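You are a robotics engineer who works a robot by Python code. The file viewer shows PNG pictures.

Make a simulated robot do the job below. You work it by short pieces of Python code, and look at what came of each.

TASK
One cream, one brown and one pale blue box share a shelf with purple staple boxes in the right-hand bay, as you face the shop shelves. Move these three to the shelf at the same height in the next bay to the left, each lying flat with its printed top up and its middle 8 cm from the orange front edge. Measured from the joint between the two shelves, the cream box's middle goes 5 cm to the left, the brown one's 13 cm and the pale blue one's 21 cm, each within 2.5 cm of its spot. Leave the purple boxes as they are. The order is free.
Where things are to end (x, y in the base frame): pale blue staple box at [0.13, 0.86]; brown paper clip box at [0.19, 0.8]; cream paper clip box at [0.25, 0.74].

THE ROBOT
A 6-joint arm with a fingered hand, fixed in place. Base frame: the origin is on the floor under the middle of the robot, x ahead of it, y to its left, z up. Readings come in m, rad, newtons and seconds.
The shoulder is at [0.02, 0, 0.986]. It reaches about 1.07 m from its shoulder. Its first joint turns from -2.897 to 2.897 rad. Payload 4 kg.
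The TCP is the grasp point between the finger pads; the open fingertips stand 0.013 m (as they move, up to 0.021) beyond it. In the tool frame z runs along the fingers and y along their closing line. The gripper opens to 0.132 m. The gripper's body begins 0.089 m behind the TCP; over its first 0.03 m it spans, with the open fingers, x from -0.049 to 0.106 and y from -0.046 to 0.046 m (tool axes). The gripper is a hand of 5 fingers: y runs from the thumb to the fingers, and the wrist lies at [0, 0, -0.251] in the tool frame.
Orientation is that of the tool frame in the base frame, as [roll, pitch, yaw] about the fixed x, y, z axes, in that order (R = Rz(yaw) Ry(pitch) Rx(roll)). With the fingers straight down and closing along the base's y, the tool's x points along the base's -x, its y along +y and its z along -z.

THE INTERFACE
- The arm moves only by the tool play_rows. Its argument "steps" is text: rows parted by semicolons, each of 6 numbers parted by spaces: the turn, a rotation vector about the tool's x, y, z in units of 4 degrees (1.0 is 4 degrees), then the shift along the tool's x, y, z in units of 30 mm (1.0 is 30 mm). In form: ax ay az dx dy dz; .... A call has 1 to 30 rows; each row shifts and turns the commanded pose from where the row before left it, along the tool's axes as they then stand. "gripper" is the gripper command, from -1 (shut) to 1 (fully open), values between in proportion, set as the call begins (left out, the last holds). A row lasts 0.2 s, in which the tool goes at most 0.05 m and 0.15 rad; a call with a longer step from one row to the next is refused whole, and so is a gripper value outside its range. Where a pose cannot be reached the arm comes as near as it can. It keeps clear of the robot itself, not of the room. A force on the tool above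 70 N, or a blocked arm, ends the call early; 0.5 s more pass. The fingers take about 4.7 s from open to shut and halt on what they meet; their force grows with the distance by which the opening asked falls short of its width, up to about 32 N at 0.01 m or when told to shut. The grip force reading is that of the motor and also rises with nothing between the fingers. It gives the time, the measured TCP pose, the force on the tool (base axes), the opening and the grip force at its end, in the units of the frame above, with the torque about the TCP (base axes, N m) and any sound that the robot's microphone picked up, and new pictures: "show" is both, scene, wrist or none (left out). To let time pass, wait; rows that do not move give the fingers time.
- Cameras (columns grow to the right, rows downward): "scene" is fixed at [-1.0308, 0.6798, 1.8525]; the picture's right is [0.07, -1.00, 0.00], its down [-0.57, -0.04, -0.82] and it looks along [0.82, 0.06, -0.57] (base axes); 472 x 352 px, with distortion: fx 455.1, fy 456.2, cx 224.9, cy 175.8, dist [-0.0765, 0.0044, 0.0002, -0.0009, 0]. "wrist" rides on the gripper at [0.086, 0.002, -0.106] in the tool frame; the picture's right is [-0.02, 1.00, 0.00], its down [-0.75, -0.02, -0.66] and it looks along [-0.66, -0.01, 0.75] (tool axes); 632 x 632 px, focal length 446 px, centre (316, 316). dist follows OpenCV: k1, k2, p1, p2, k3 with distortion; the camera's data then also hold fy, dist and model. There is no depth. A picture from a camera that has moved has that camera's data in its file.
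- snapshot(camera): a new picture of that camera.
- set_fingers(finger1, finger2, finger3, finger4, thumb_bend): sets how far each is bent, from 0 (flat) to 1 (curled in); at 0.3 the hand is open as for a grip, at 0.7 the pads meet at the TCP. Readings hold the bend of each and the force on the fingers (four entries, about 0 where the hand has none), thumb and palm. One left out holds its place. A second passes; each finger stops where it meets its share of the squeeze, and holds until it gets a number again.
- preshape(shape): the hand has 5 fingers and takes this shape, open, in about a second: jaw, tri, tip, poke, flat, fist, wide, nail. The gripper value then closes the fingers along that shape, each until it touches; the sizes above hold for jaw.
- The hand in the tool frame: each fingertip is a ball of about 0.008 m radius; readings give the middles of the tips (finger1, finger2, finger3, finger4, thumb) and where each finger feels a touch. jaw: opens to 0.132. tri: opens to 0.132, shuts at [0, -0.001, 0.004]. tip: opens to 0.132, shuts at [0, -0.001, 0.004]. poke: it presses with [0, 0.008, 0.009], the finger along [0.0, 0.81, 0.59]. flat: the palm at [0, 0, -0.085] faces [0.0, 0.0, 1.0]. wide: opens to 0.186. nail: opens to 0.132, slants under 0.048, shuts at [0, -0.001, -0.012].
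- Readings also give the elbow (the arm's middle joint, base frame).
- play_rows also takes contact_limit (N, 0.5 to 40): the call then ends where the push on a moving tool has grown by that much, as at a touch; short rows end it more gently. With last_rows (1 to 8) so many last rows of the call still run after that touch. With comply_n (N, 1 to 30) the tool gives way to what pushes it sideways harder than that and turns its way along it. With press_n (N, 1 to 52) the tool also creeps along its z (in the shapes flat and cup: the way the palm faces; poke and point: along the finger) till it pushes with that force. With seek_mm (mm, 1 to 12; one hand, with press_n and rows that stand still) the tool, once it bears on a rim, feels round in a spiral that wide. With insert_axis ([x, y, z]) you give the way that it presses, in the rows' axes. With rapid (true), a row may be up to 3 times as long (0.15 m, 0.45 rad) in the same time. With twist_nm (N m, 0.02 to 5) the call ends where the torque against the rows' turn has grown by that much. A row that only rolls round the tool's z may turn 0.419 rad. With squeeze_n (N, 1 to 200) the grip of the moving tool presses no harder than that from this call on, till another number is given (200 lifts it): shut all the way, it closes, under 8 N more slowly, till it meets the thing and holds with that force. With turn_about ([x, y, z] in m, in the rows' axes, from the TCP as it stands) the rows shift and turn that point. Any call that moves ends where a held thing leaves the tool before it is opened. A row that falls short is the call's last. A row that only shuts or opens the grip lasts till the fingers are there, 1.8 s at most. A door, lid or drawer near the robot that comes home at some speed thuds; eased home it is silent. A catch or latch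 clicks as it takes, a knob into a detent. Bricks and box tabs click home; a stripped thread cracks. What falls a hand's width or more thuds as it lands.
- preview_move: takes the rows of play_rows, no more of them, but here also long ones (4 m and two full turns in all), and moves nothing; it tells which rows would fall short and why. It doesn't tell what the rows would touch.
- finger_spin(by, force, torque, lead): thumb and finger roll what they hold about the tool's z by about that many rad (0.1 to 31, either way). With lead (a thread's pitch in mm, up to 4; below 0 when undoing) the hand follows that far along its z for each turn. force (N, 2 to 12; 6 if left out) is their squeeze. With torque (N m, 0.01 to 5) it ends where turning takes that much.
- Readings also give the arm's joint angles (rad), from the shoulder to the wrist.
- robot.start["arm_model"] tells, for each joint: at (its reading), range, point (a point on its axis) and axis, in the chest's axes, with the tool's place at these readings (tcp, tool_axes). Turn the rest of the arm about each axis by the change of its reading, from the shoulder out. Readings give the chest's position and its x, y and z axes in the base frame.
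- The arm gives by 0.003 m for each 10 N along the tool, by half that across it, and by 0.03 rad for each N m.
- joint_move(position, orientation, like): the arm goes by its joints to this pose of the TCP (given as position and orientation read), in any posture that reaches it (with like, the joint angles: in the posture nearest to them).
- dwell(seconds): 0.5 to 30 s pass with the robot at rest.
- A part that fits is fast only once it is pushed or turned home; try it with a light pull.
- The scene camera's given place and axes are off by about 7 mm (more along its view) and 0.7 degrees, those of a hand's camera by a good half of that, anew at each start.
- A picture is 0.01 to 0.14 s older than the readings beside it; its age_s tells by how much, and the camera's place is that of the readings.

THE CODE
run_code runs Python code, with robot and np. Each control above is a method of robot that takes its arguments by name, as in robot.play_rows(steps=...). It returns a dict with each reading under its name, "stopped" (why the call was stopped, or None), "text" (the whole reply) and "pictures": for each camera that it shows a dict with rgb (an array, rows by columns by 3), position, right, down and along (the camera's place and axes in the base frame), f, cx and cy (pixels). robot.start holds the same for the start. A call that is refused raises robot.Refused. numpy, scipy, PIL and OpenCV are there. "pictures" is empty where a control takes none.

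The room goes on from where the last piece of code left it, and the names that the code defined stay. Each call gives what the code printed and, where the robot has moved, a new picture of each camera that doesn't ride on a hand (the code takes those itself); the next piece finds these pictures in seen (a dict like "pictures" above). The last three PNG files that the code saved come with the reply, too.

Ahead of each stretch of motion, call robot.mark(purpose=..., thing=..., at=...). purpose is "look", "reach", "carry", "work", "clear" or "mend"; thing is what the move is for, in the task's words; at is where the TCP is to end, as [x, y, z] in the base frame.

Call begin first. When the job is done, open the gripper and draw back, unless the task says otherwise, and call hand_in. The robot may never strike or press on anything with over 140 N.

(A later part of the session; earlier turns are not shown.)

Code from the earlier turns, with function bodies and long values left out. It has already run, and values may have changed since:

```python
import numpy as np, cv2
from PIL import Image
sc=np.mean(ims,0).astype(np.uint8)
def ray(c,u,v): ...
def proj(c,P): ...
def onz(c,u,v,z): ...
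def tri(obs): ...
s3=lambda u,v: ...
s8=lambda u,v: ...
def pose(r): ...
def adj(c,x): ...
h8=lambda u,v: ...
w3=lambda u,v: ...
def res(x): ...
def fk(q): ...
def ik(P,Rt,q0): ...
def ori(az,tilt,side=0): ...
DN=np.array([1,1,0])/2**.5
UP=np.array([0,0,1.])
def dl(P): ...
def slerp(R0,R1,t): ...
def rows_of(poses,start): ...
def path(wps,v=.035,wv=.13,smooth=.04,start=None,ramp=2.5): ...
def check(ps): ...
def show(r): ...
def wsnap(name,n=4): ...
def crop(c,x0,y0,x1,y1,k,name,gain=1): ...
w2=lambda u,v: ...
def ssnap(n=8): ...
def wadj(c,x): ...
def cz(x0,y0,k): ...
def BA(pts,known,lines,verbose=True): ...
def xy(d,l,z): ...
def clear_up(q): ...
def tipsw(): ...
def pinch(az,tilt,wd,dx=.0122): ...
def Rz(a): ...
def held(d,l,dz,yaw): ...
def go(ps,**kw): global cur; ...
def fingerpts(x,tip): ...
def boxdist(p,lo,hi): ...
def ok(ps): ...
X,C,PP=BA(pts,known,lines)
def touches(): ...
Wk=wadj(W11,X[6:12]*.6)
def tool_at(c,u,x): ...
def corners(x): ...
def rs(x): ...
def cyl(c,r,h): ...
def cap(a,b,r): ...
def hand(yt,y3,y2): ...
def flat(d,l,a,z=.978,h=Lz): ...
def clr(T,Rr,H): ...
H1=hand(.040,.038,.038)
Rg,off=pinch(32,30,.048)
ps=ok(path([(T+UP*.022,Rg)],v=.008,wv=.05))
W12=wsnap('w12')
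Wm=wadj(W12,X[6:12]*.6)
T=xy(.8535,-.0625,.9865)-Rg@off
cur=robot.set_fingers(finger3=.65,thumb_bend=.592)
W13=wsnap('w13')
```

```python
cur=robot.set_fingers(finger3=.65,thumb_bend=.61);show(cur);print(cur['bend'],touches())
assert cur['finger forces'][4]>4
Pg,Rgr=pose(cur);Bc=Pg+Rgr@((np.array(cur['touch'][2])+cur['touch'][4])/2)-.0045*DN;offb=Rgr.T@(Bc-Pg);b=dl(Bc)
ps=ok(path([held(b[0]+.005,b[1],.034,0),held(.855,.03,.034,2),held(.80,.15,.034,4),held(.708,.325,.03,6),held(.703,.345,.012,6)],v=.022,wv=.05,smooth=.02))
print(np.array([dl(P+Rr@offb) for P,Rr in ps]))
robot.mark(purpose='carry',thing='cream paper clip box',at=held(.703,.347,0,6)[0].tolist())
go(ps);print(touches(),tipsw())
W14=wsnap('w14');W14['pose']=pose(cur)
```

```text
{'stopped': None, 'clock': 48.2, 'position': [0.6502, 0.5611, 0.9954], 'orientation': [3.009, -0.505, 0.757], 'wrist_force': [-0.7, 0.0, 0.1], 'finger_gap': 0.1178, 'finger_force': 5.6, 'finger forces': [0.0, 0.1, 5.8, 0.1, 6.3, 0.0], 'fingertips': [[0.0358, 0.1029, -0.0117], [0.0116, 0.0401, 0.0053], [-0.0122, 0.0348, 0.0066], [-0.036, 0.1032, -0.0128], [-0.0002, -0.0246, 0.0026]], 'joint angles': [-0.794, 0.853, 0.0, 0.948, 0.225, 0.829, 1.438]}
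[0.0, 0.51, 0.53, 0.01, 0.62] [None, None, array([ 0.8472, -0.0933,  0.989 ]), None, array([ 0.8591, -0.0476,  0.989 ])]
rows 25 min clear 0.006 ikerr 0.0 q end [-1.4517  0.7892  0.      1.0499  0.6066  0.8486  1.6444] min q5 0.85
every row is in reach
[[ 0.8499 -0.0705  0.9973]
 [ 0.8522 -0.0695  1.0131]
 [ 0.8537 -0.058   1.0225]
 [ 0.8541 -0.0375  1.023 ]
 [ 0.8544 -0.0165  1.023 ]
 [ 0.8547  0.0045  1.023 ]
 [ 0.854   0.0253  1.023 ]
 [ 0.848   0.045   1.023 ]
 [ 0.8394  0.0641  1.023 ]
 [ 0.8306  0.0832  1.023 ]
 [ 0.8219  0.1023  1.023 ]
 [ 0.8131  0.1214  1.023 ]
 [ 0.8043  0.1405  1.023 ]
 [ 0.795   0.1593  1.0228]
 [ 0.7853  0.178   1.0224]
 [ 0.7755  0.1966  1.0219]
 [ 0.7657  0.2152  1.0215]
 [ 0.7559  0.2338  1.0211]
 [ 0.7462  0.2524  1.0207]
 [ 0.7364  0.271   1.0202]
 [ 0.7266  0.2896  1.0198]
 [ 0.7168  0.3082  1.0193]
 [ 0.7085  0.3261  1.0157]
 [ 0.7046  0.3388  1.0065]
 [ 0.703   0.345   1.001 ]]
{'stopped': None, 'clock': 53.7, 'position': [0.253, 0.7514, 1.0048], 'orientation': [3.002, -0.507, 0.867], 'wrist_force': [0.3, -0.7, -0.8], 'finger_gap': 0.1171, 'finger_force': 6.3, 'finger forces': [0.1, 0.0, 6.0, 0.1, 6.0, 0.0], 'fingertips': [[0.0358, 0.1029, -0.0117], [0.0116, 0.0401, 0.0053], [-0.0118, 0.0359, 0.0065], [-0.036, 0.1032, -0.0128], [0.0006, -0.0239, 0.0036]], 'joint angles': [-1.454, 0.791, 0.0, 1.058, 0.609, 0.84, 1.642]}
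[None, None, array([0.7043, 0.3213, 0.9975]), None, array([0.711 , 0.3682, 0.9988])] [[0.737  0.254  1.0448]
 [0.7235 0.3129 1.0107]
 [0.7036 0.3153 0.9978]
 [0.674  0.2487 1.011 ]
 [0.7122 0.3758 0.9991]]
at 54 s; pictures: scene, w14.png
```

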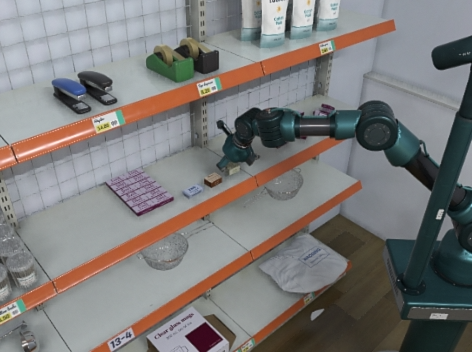

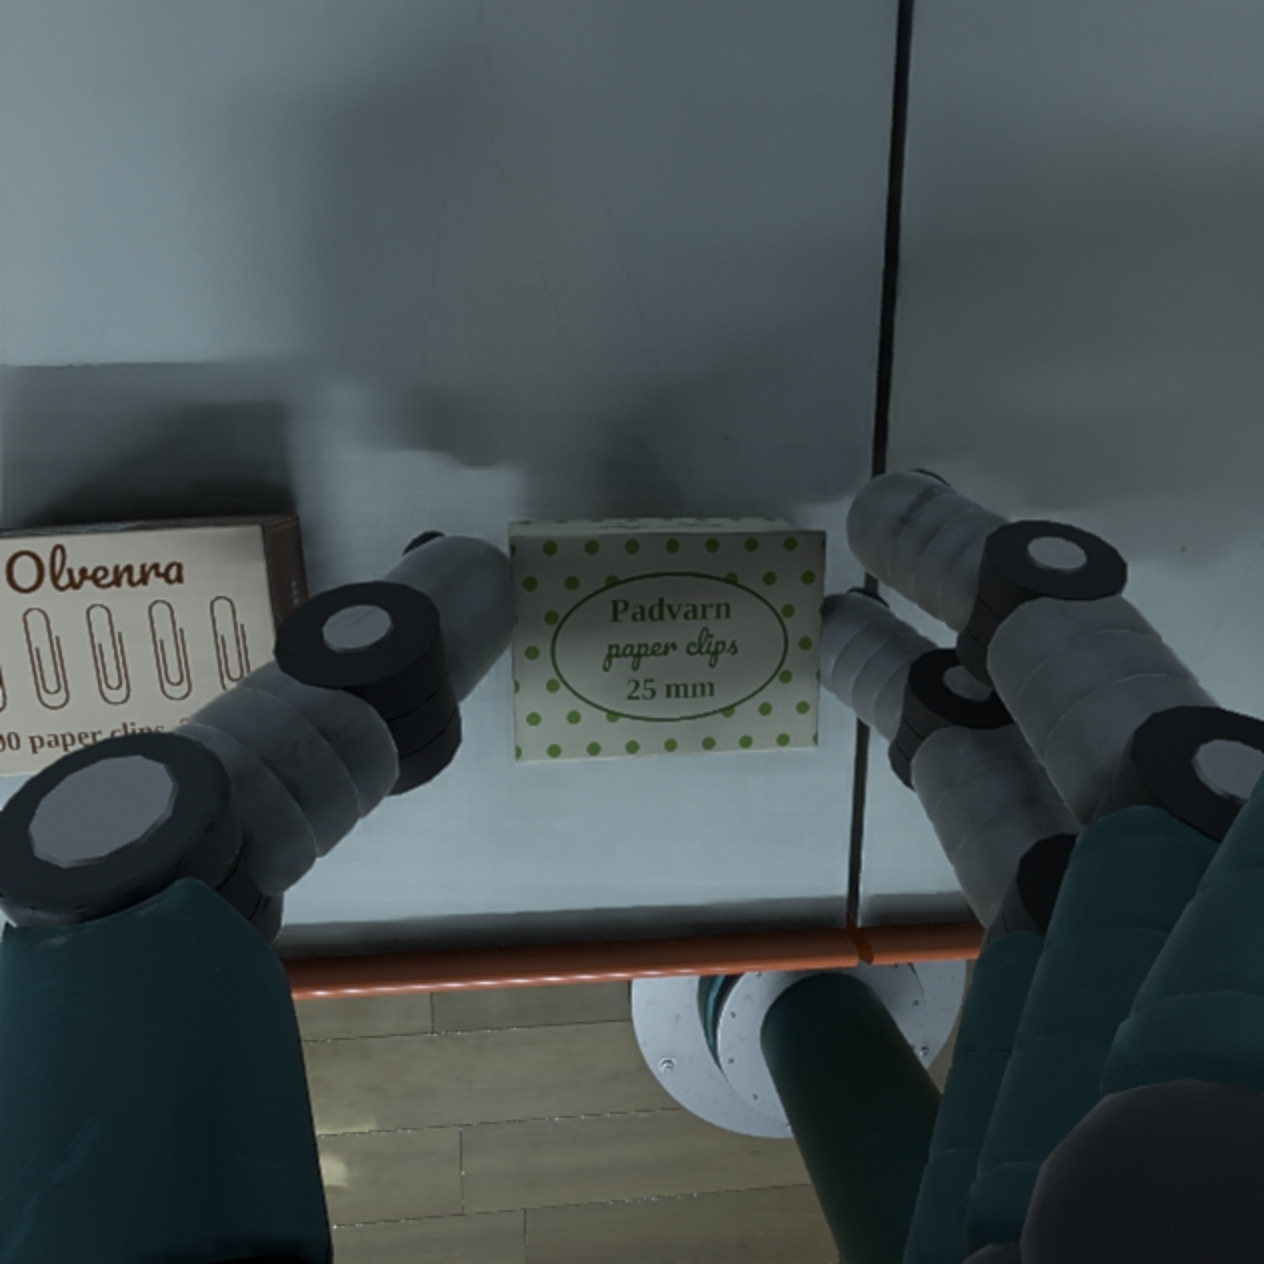

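```python
ps=ok(path([held(.702,.349,.004,5.5)],v=.004,ramp=1)+[held(.702,.349,z,5.5) for z in np.arange(.003,-.0071,-.001)])
go(ps,contact_limit=2.5);print(touches(),tipsw(),cur['bend'])
W15=wsnap('w15');W15['pose']=pose(cur)
```

```text
rows 13 min clear 0.061 ikerr 0.0 q end [-1.4564  0.803   0.      1.077   0.5907  0.817   1.6833] min q5 0.82
every row is in reach
{'stopped': "stopped in row 10: the force on the tool changed by as much as was asked; the commanded pose now lies on the row's line, as far along as the tool got", 'clock': 56.2, 'position': [0.2491, 0.754, 0.9947], 'orientation': [3.01, -0.5, 0.856], 'wrist_force': [-0.4, 0.4, 0.8], 'finger_gap': 0.1171, 'finger_force': 6.0, 'finger forces': [0.1, 0.1, 5.9, 0.0, 6.0, 0.0], 'fingertips': [[0.0358, 0.1029, -0.0117], [0.0116, 0.0401, 0.0053], [-0.0118, 0.0359, 0.0065], [-0.036, 0.1032, -0.0128], [0.0006, -0.0239, 0.0036]], 'joint angles': [-1.459, 0.806, 0.0, 1.052, 0.604, 0.84, 1.665]}
[None, None, array([0.7034, 0.3258, 0.9866]), None, array([0.7101, 0.3727, 0.989 ])] [[0.7357 0.2582 1.0339]
 [0.7223 0.3174 1.0003]
 [0.7024 0.32   0.9875]
 [0.6723 0.2535 1.0005]
 [0.7114 0.3804 0.9891]] [0.0, 0.51, 0.53, 0.01, 0.62]
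at 56 s; pictures: scene, w15.png
```

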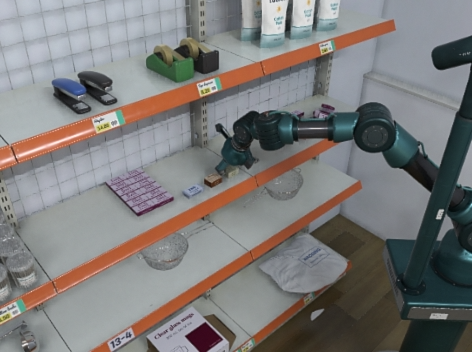

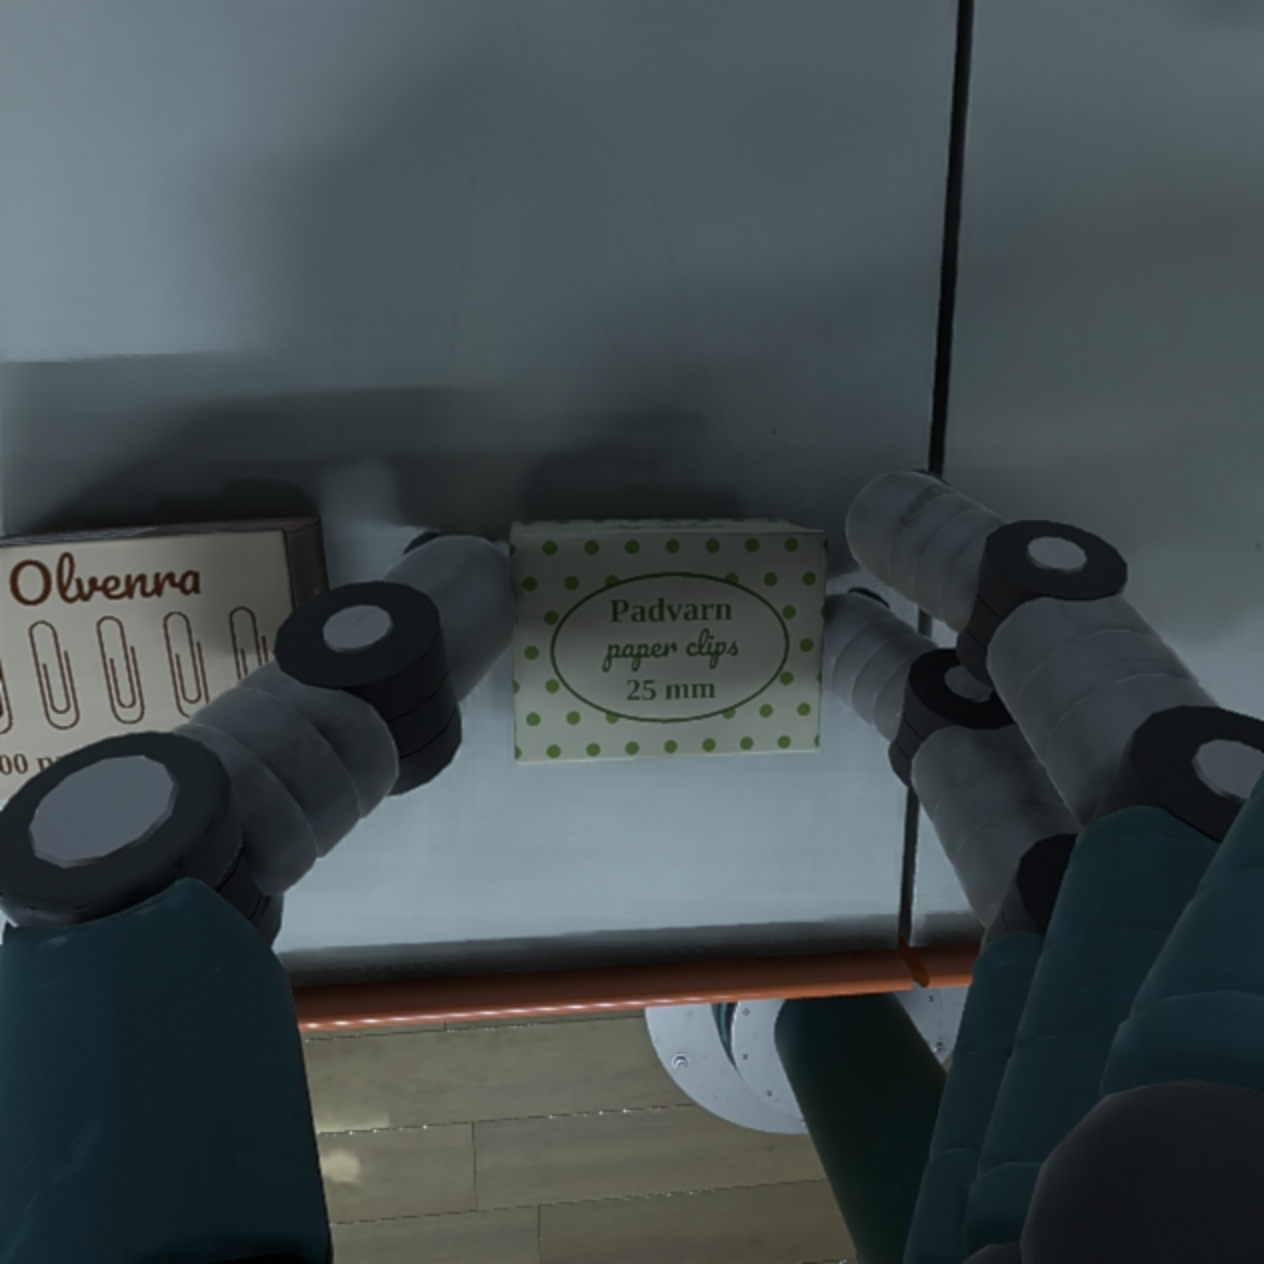

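```python
P,Rr=pose(cur);END=xy(.575,.36,1.11);Re=ori(52,45)
ok(path([(P+UP*.04-DN*.008,Rr),(END,Re)],v=.02,wv=.06))
robot.mark(purpose='clear',thing='cream paper clip box',at=END.tolist())
cur=robot.set_fingers(finger3=.485,thumb_bend=.585);show(cur)
go(ok(path([(P+UP*.035-DN*.008,Rr)],v=.015,ramp=1.5)))
go(ok(path([(END,Re)],v=.014,wv=.04)),gripper=1)
W16=wsnap('w16');W16['pose']=pose(cur)
S5=ssnap();crop(S5,0,0,472,352,3,'s5')
```

```text
rows 11 min clear 0.034 ikerr 0.0 q end [-1.6054  0.3398  0.      1.6776  0.5201  0.4157  1.879 ] min q5 0.42
would fall short: row 9, 10, 11 (row 9: the arm would meet the robot's body; short by 0.01 m and 0.017 rad; no clear posture reaches the last pose from here; it does with the tool turned by [0.122, 0.14, 0.192] rad about the base axes)
Traceback (most recent call last):
  File "code41", line 2, in <module>
    ok(path([(P+UP*.04-DN*.008,Rr),(END,Re)],v=.02,wv=.06))
    ~~^^^^^^^^^^^^^^^^^^^^^^^^^^^^^^^^^^^^^^^^^^^^^^^^^^^^^
  File "code24", line 3, in ok
    check(ps);t=robot.preview_move(steps=rows_of(ps,pose(cur)))['text'];print(t.split('\n')[0]);assert 'every row' in t;return ps
                                                                                                       ^^^^^^^^^^^^^^^^
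AssertionError
at 56 s; pictures: scene
```

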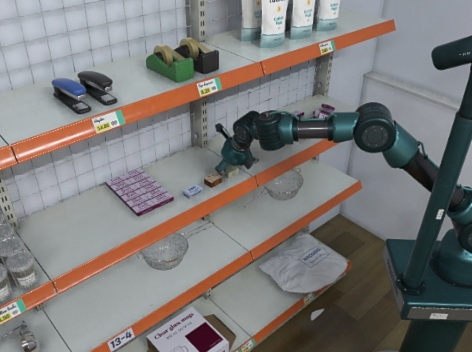

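```python
END=xy(.595,.34,1.11);Re=ori(66,45)
ok(path([(P+UP*.04-DN*.008,Rr),(END,Re)],v=.02,wv=.06))
robot.mark(purpose='clear',thing='cream paper clip box',at=END.tolist())
cur=robot.set_fingers(finger3=.485,thumb_bend=.585);show(cur)
go(ok(path([(P+UP*.035-DN*.008,Rr)],v=.015,ramp=1.5)))
go(ok(path([(END,Re)],v=.014,wv=.055)),gripper=1)
W16=wsnap('w16');W16['pose']=pose(cur)
S5=ssnap();crop(S5,0,0,472,352,3,'s5')
```

```text
rows 12 min clear 0.034 ikerr 0.0 q end [-1.4275  0.2913  0.      1.74    0.2058  0.3376  1.6993] min q5 0.34
every row is in reach
{'stopped': None, 'clock': 57.3, 'position': [0.2499, 0.7543, 0.9934], 'orientation': [3.01, -0.5, 0.856], 'wrist_force': [0.1, -0.2, 0.5], 'finger_gap': 0.1233, 'finger_force': 0.1, 'finger forces': [0.0, 0.0, 0.1, 0.0, 0.0, 0.0], 'fingertips': [[0.0358, 0.1029, -0.0117], [0.0116, 0.0401, 0.0053], [-0.0121, 0.044, 0.0056], [-0.036, 0.1032, -0.0128], [-0.0005, -0.0296, 0.0026]], 'joint angles': [-1.457, 0.803, 0.0, 1.059, 0.599, 0.836, 1.669]}
rows 4 min clear 0.036 ikerr 0.0 q end [-1.4684  0.7765  0.      1.0101  0.6584  0.899   1.6037] min q5 0.85
every row is in reach
{'stopped': None, 'clock': 58.4, 'position': [0.2421, 0.7475, 1.03], 'orientation': [3.012, -0.5, 0.856], 'wrist_force': [0.7, -0.5, -0.2], 'finger_gap': 0.1232, 'finger_force': 0.0, 'finger forces': [0.0, 0.0, 0.1, 0.1, 0.0, 0.1], 'fingertips': [[0.0358, 0.1029, -0.0117], [0.0116, 0.0401, 0.0053], [-0.0121, 0.044, 0.0056], [-0.036, 0.1032, -0.0128], [-0.0005, -0.0296, 0.0026]], 'joint angles': [-1.471, 0.773, 0.0, 1.019, 0.658, 0.895, 1.609]}
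rows 12 min clear 0.037 ikerr 0.0 q end [-1.4275  0.2913  0.      1.74    0.2058  0.3376  1.6993] min q5 0.34
every row is in reach
{'stopped': None, 'clock': 61.2, 'position': [0.1801, 0.6611, 1.1097], 'orientation': [-3.136, -0.79, 1.145], 'wrist_force': [0.2, -0.3, 0.2], 'finger_gap': 0.1315, 'finger_force': 0.1, 'finger forces': [0.1, 0.0, 0.1, 0.0, 0.0, 0.0], 'fingertips': [[0.0358, 0.1029, -0.0117], [0.0122, 0.0731, 0.0046], [-0.0118, 0.0737, 0.005], [-0.036, 0.1032, -0.0128], [0.0003, -0.0768, 0.0031]], 'joint angles': [-1.431, 0.291, 0.0, 1.745, 0.206, 0.326, 1.707]}
at 61 s; pictures: scene, w16.png, s5.png
```

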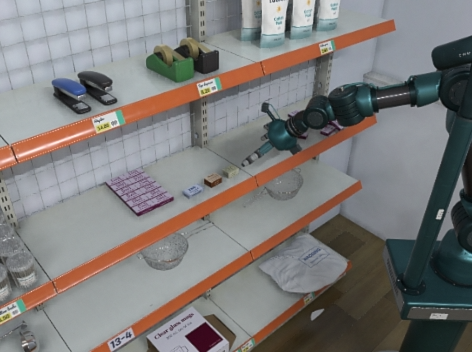

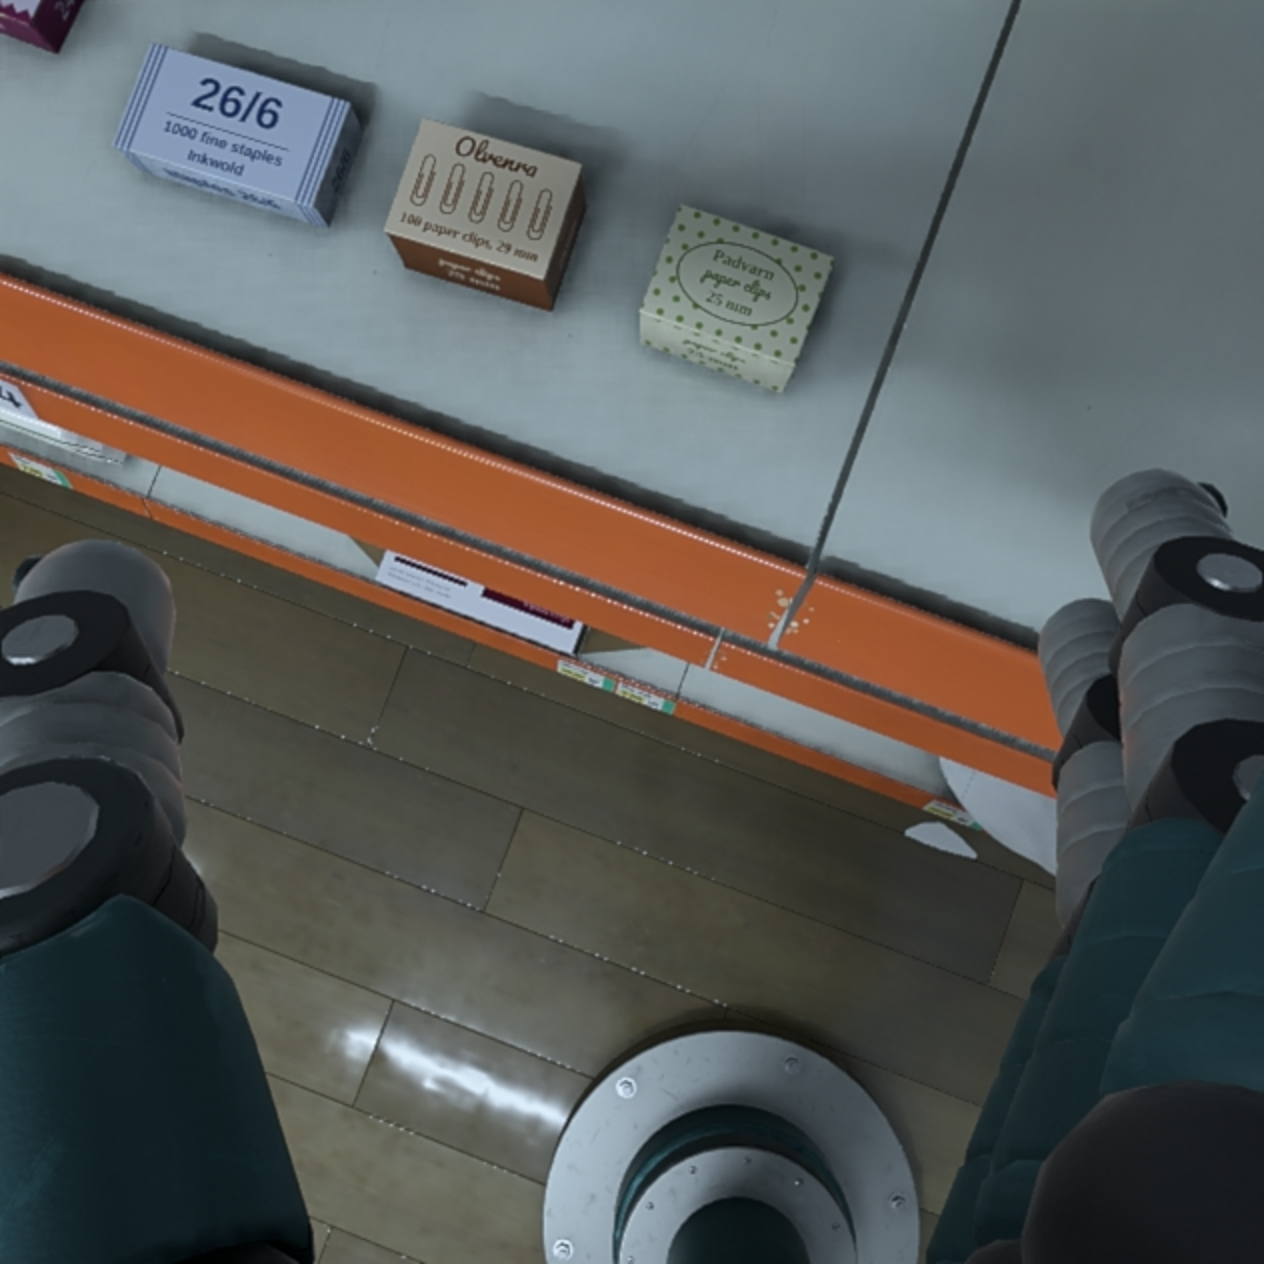

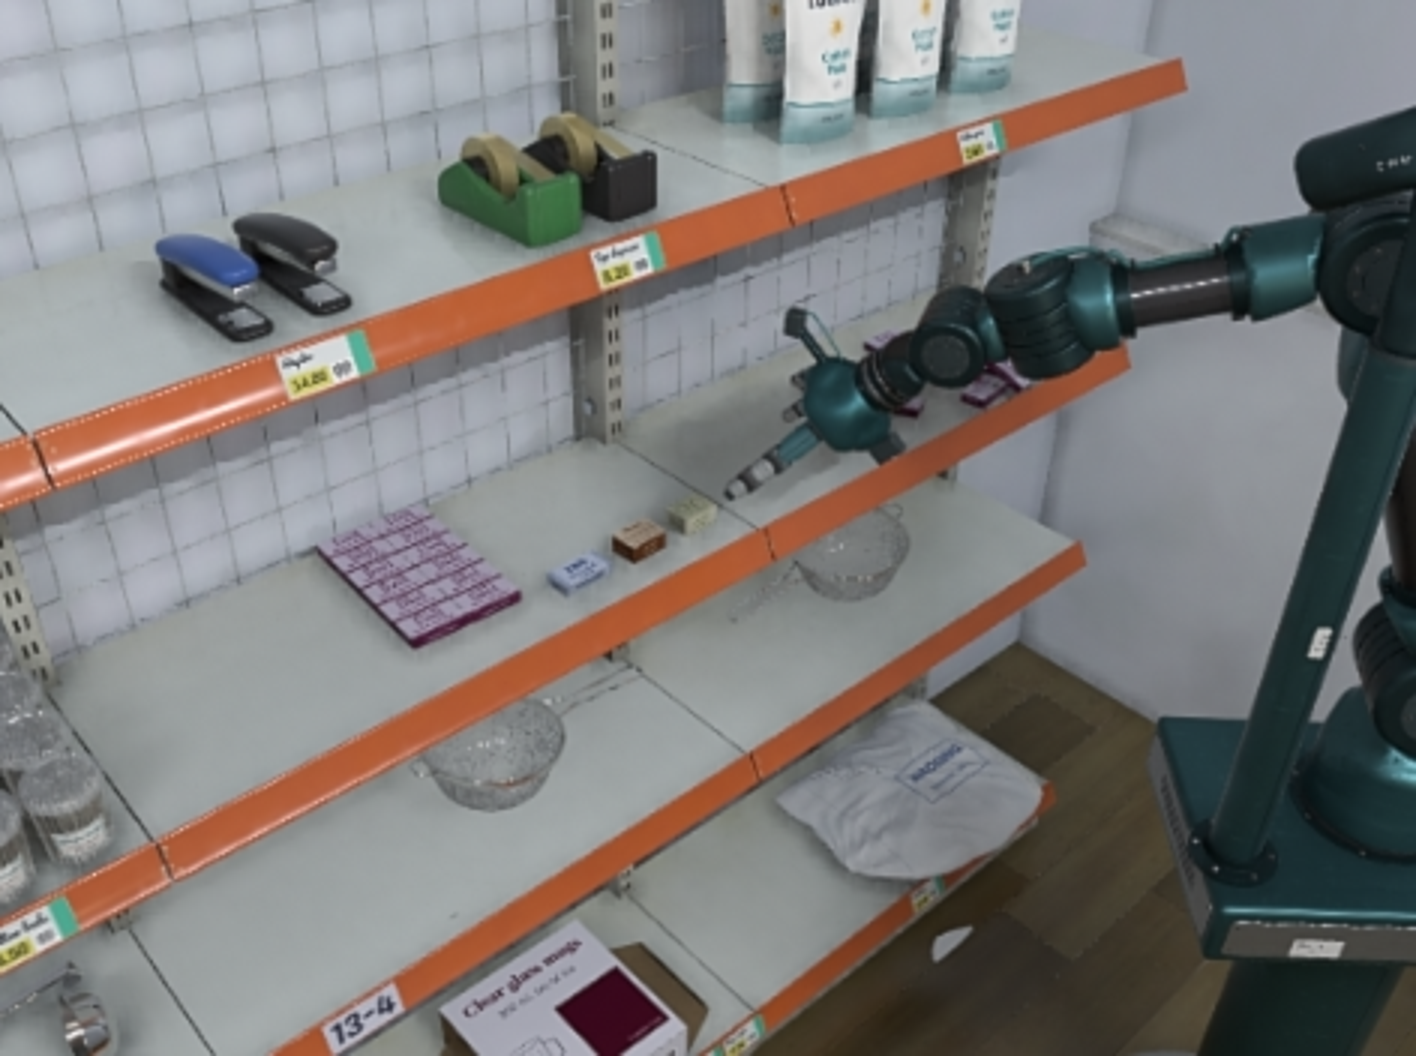

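```python
Wf=wadj(W16,X[6:12]*.6)
jl=dl(onz(Wf,*w2(890,358),.970))[1];fe=dl(onz(Wf,*w2(775,648),.945))[0];ft=dl(onz(Wf,*w2(812,570),.978))[0];print(jl,fe,ft)
for n,z,us,g in[('blue',.987,[(115,146),(313,207),(351,103),(152,43)],(.13,.86)),('brown',.994,[(386,231),(543,280),(583,166),(424,118)],(.19,.8)),('cream',.991,[(641,309),(795,366),(833,259),(682,205)],(.25,.74))]:
    c=np.mean([onz(Wf,*w2(*u),z) for u in us],0);print(n,c,'left of joint',round(dl(c)[1]-jl,3),'from edge',round(dl(c)[0]-fe,3),round(dl(c)[0]-ft,3),'off',round(np.linalg.norm(c[:2]-g),4))
a=np.vstack([sc[95:160,255:360],S5['rgb'][95:160,255:360]]);Image.fromarray(np.clip(a*1.4,0,255).astype(np.uint8)).resize((105*9,130*9),Image.BICUBIC).save('cmp.png')
```

```text
0.29916805824993137 0.6127756524425054 0.6353186722826037
blue [0.1336 0.8576 0.987 ] left of joint 0.213 from edge 0.088 0.066 off 0.0043
brown [0.193  0.7997 0.994 ] left of joint 0.13 from edge 0.089 0.067 off 0.003
cream [0.25   0.7462 0.991 ] left of joint 0.052 from edge 0.092 0.069 off 0.0062
at 61 s; pictures: cmp.png
```

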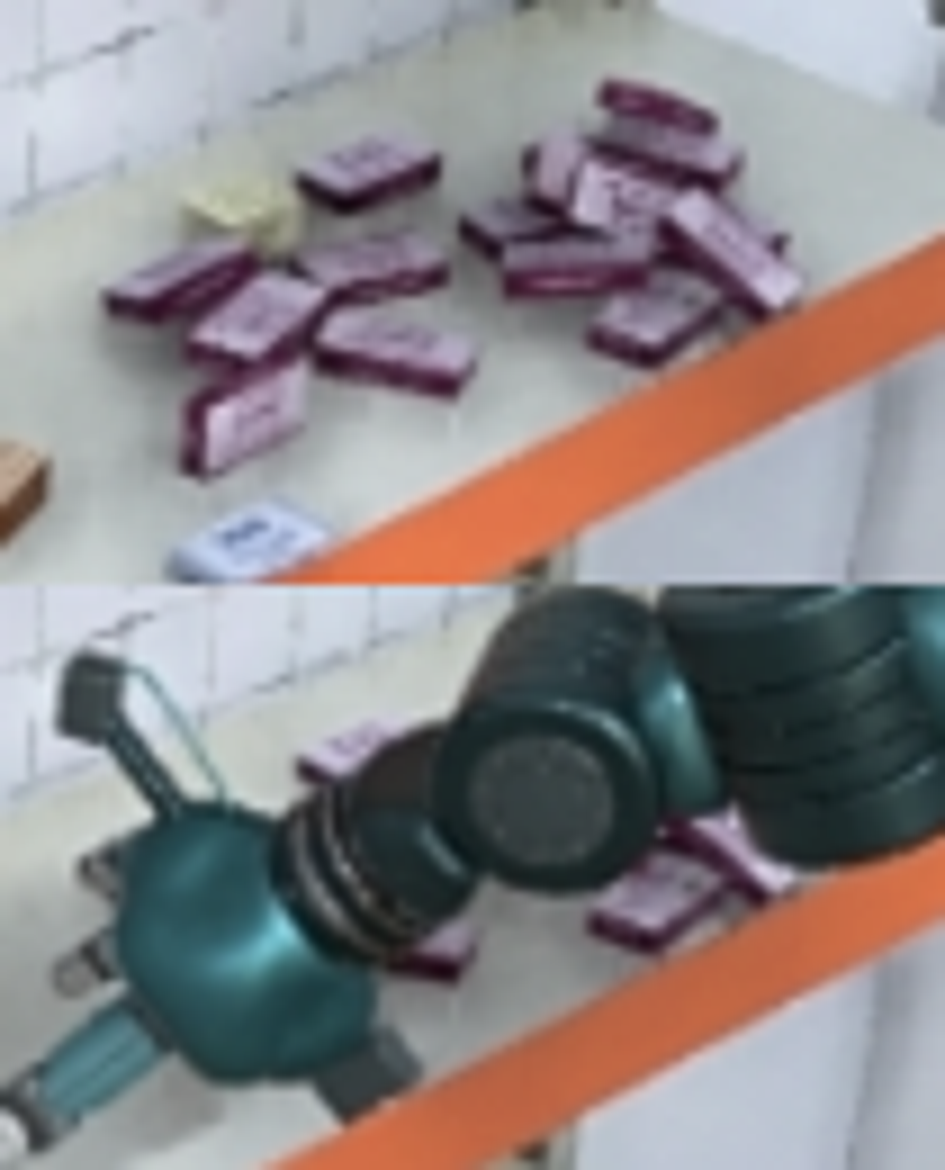

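Request:
hand_in()

```text
Handed in.
```

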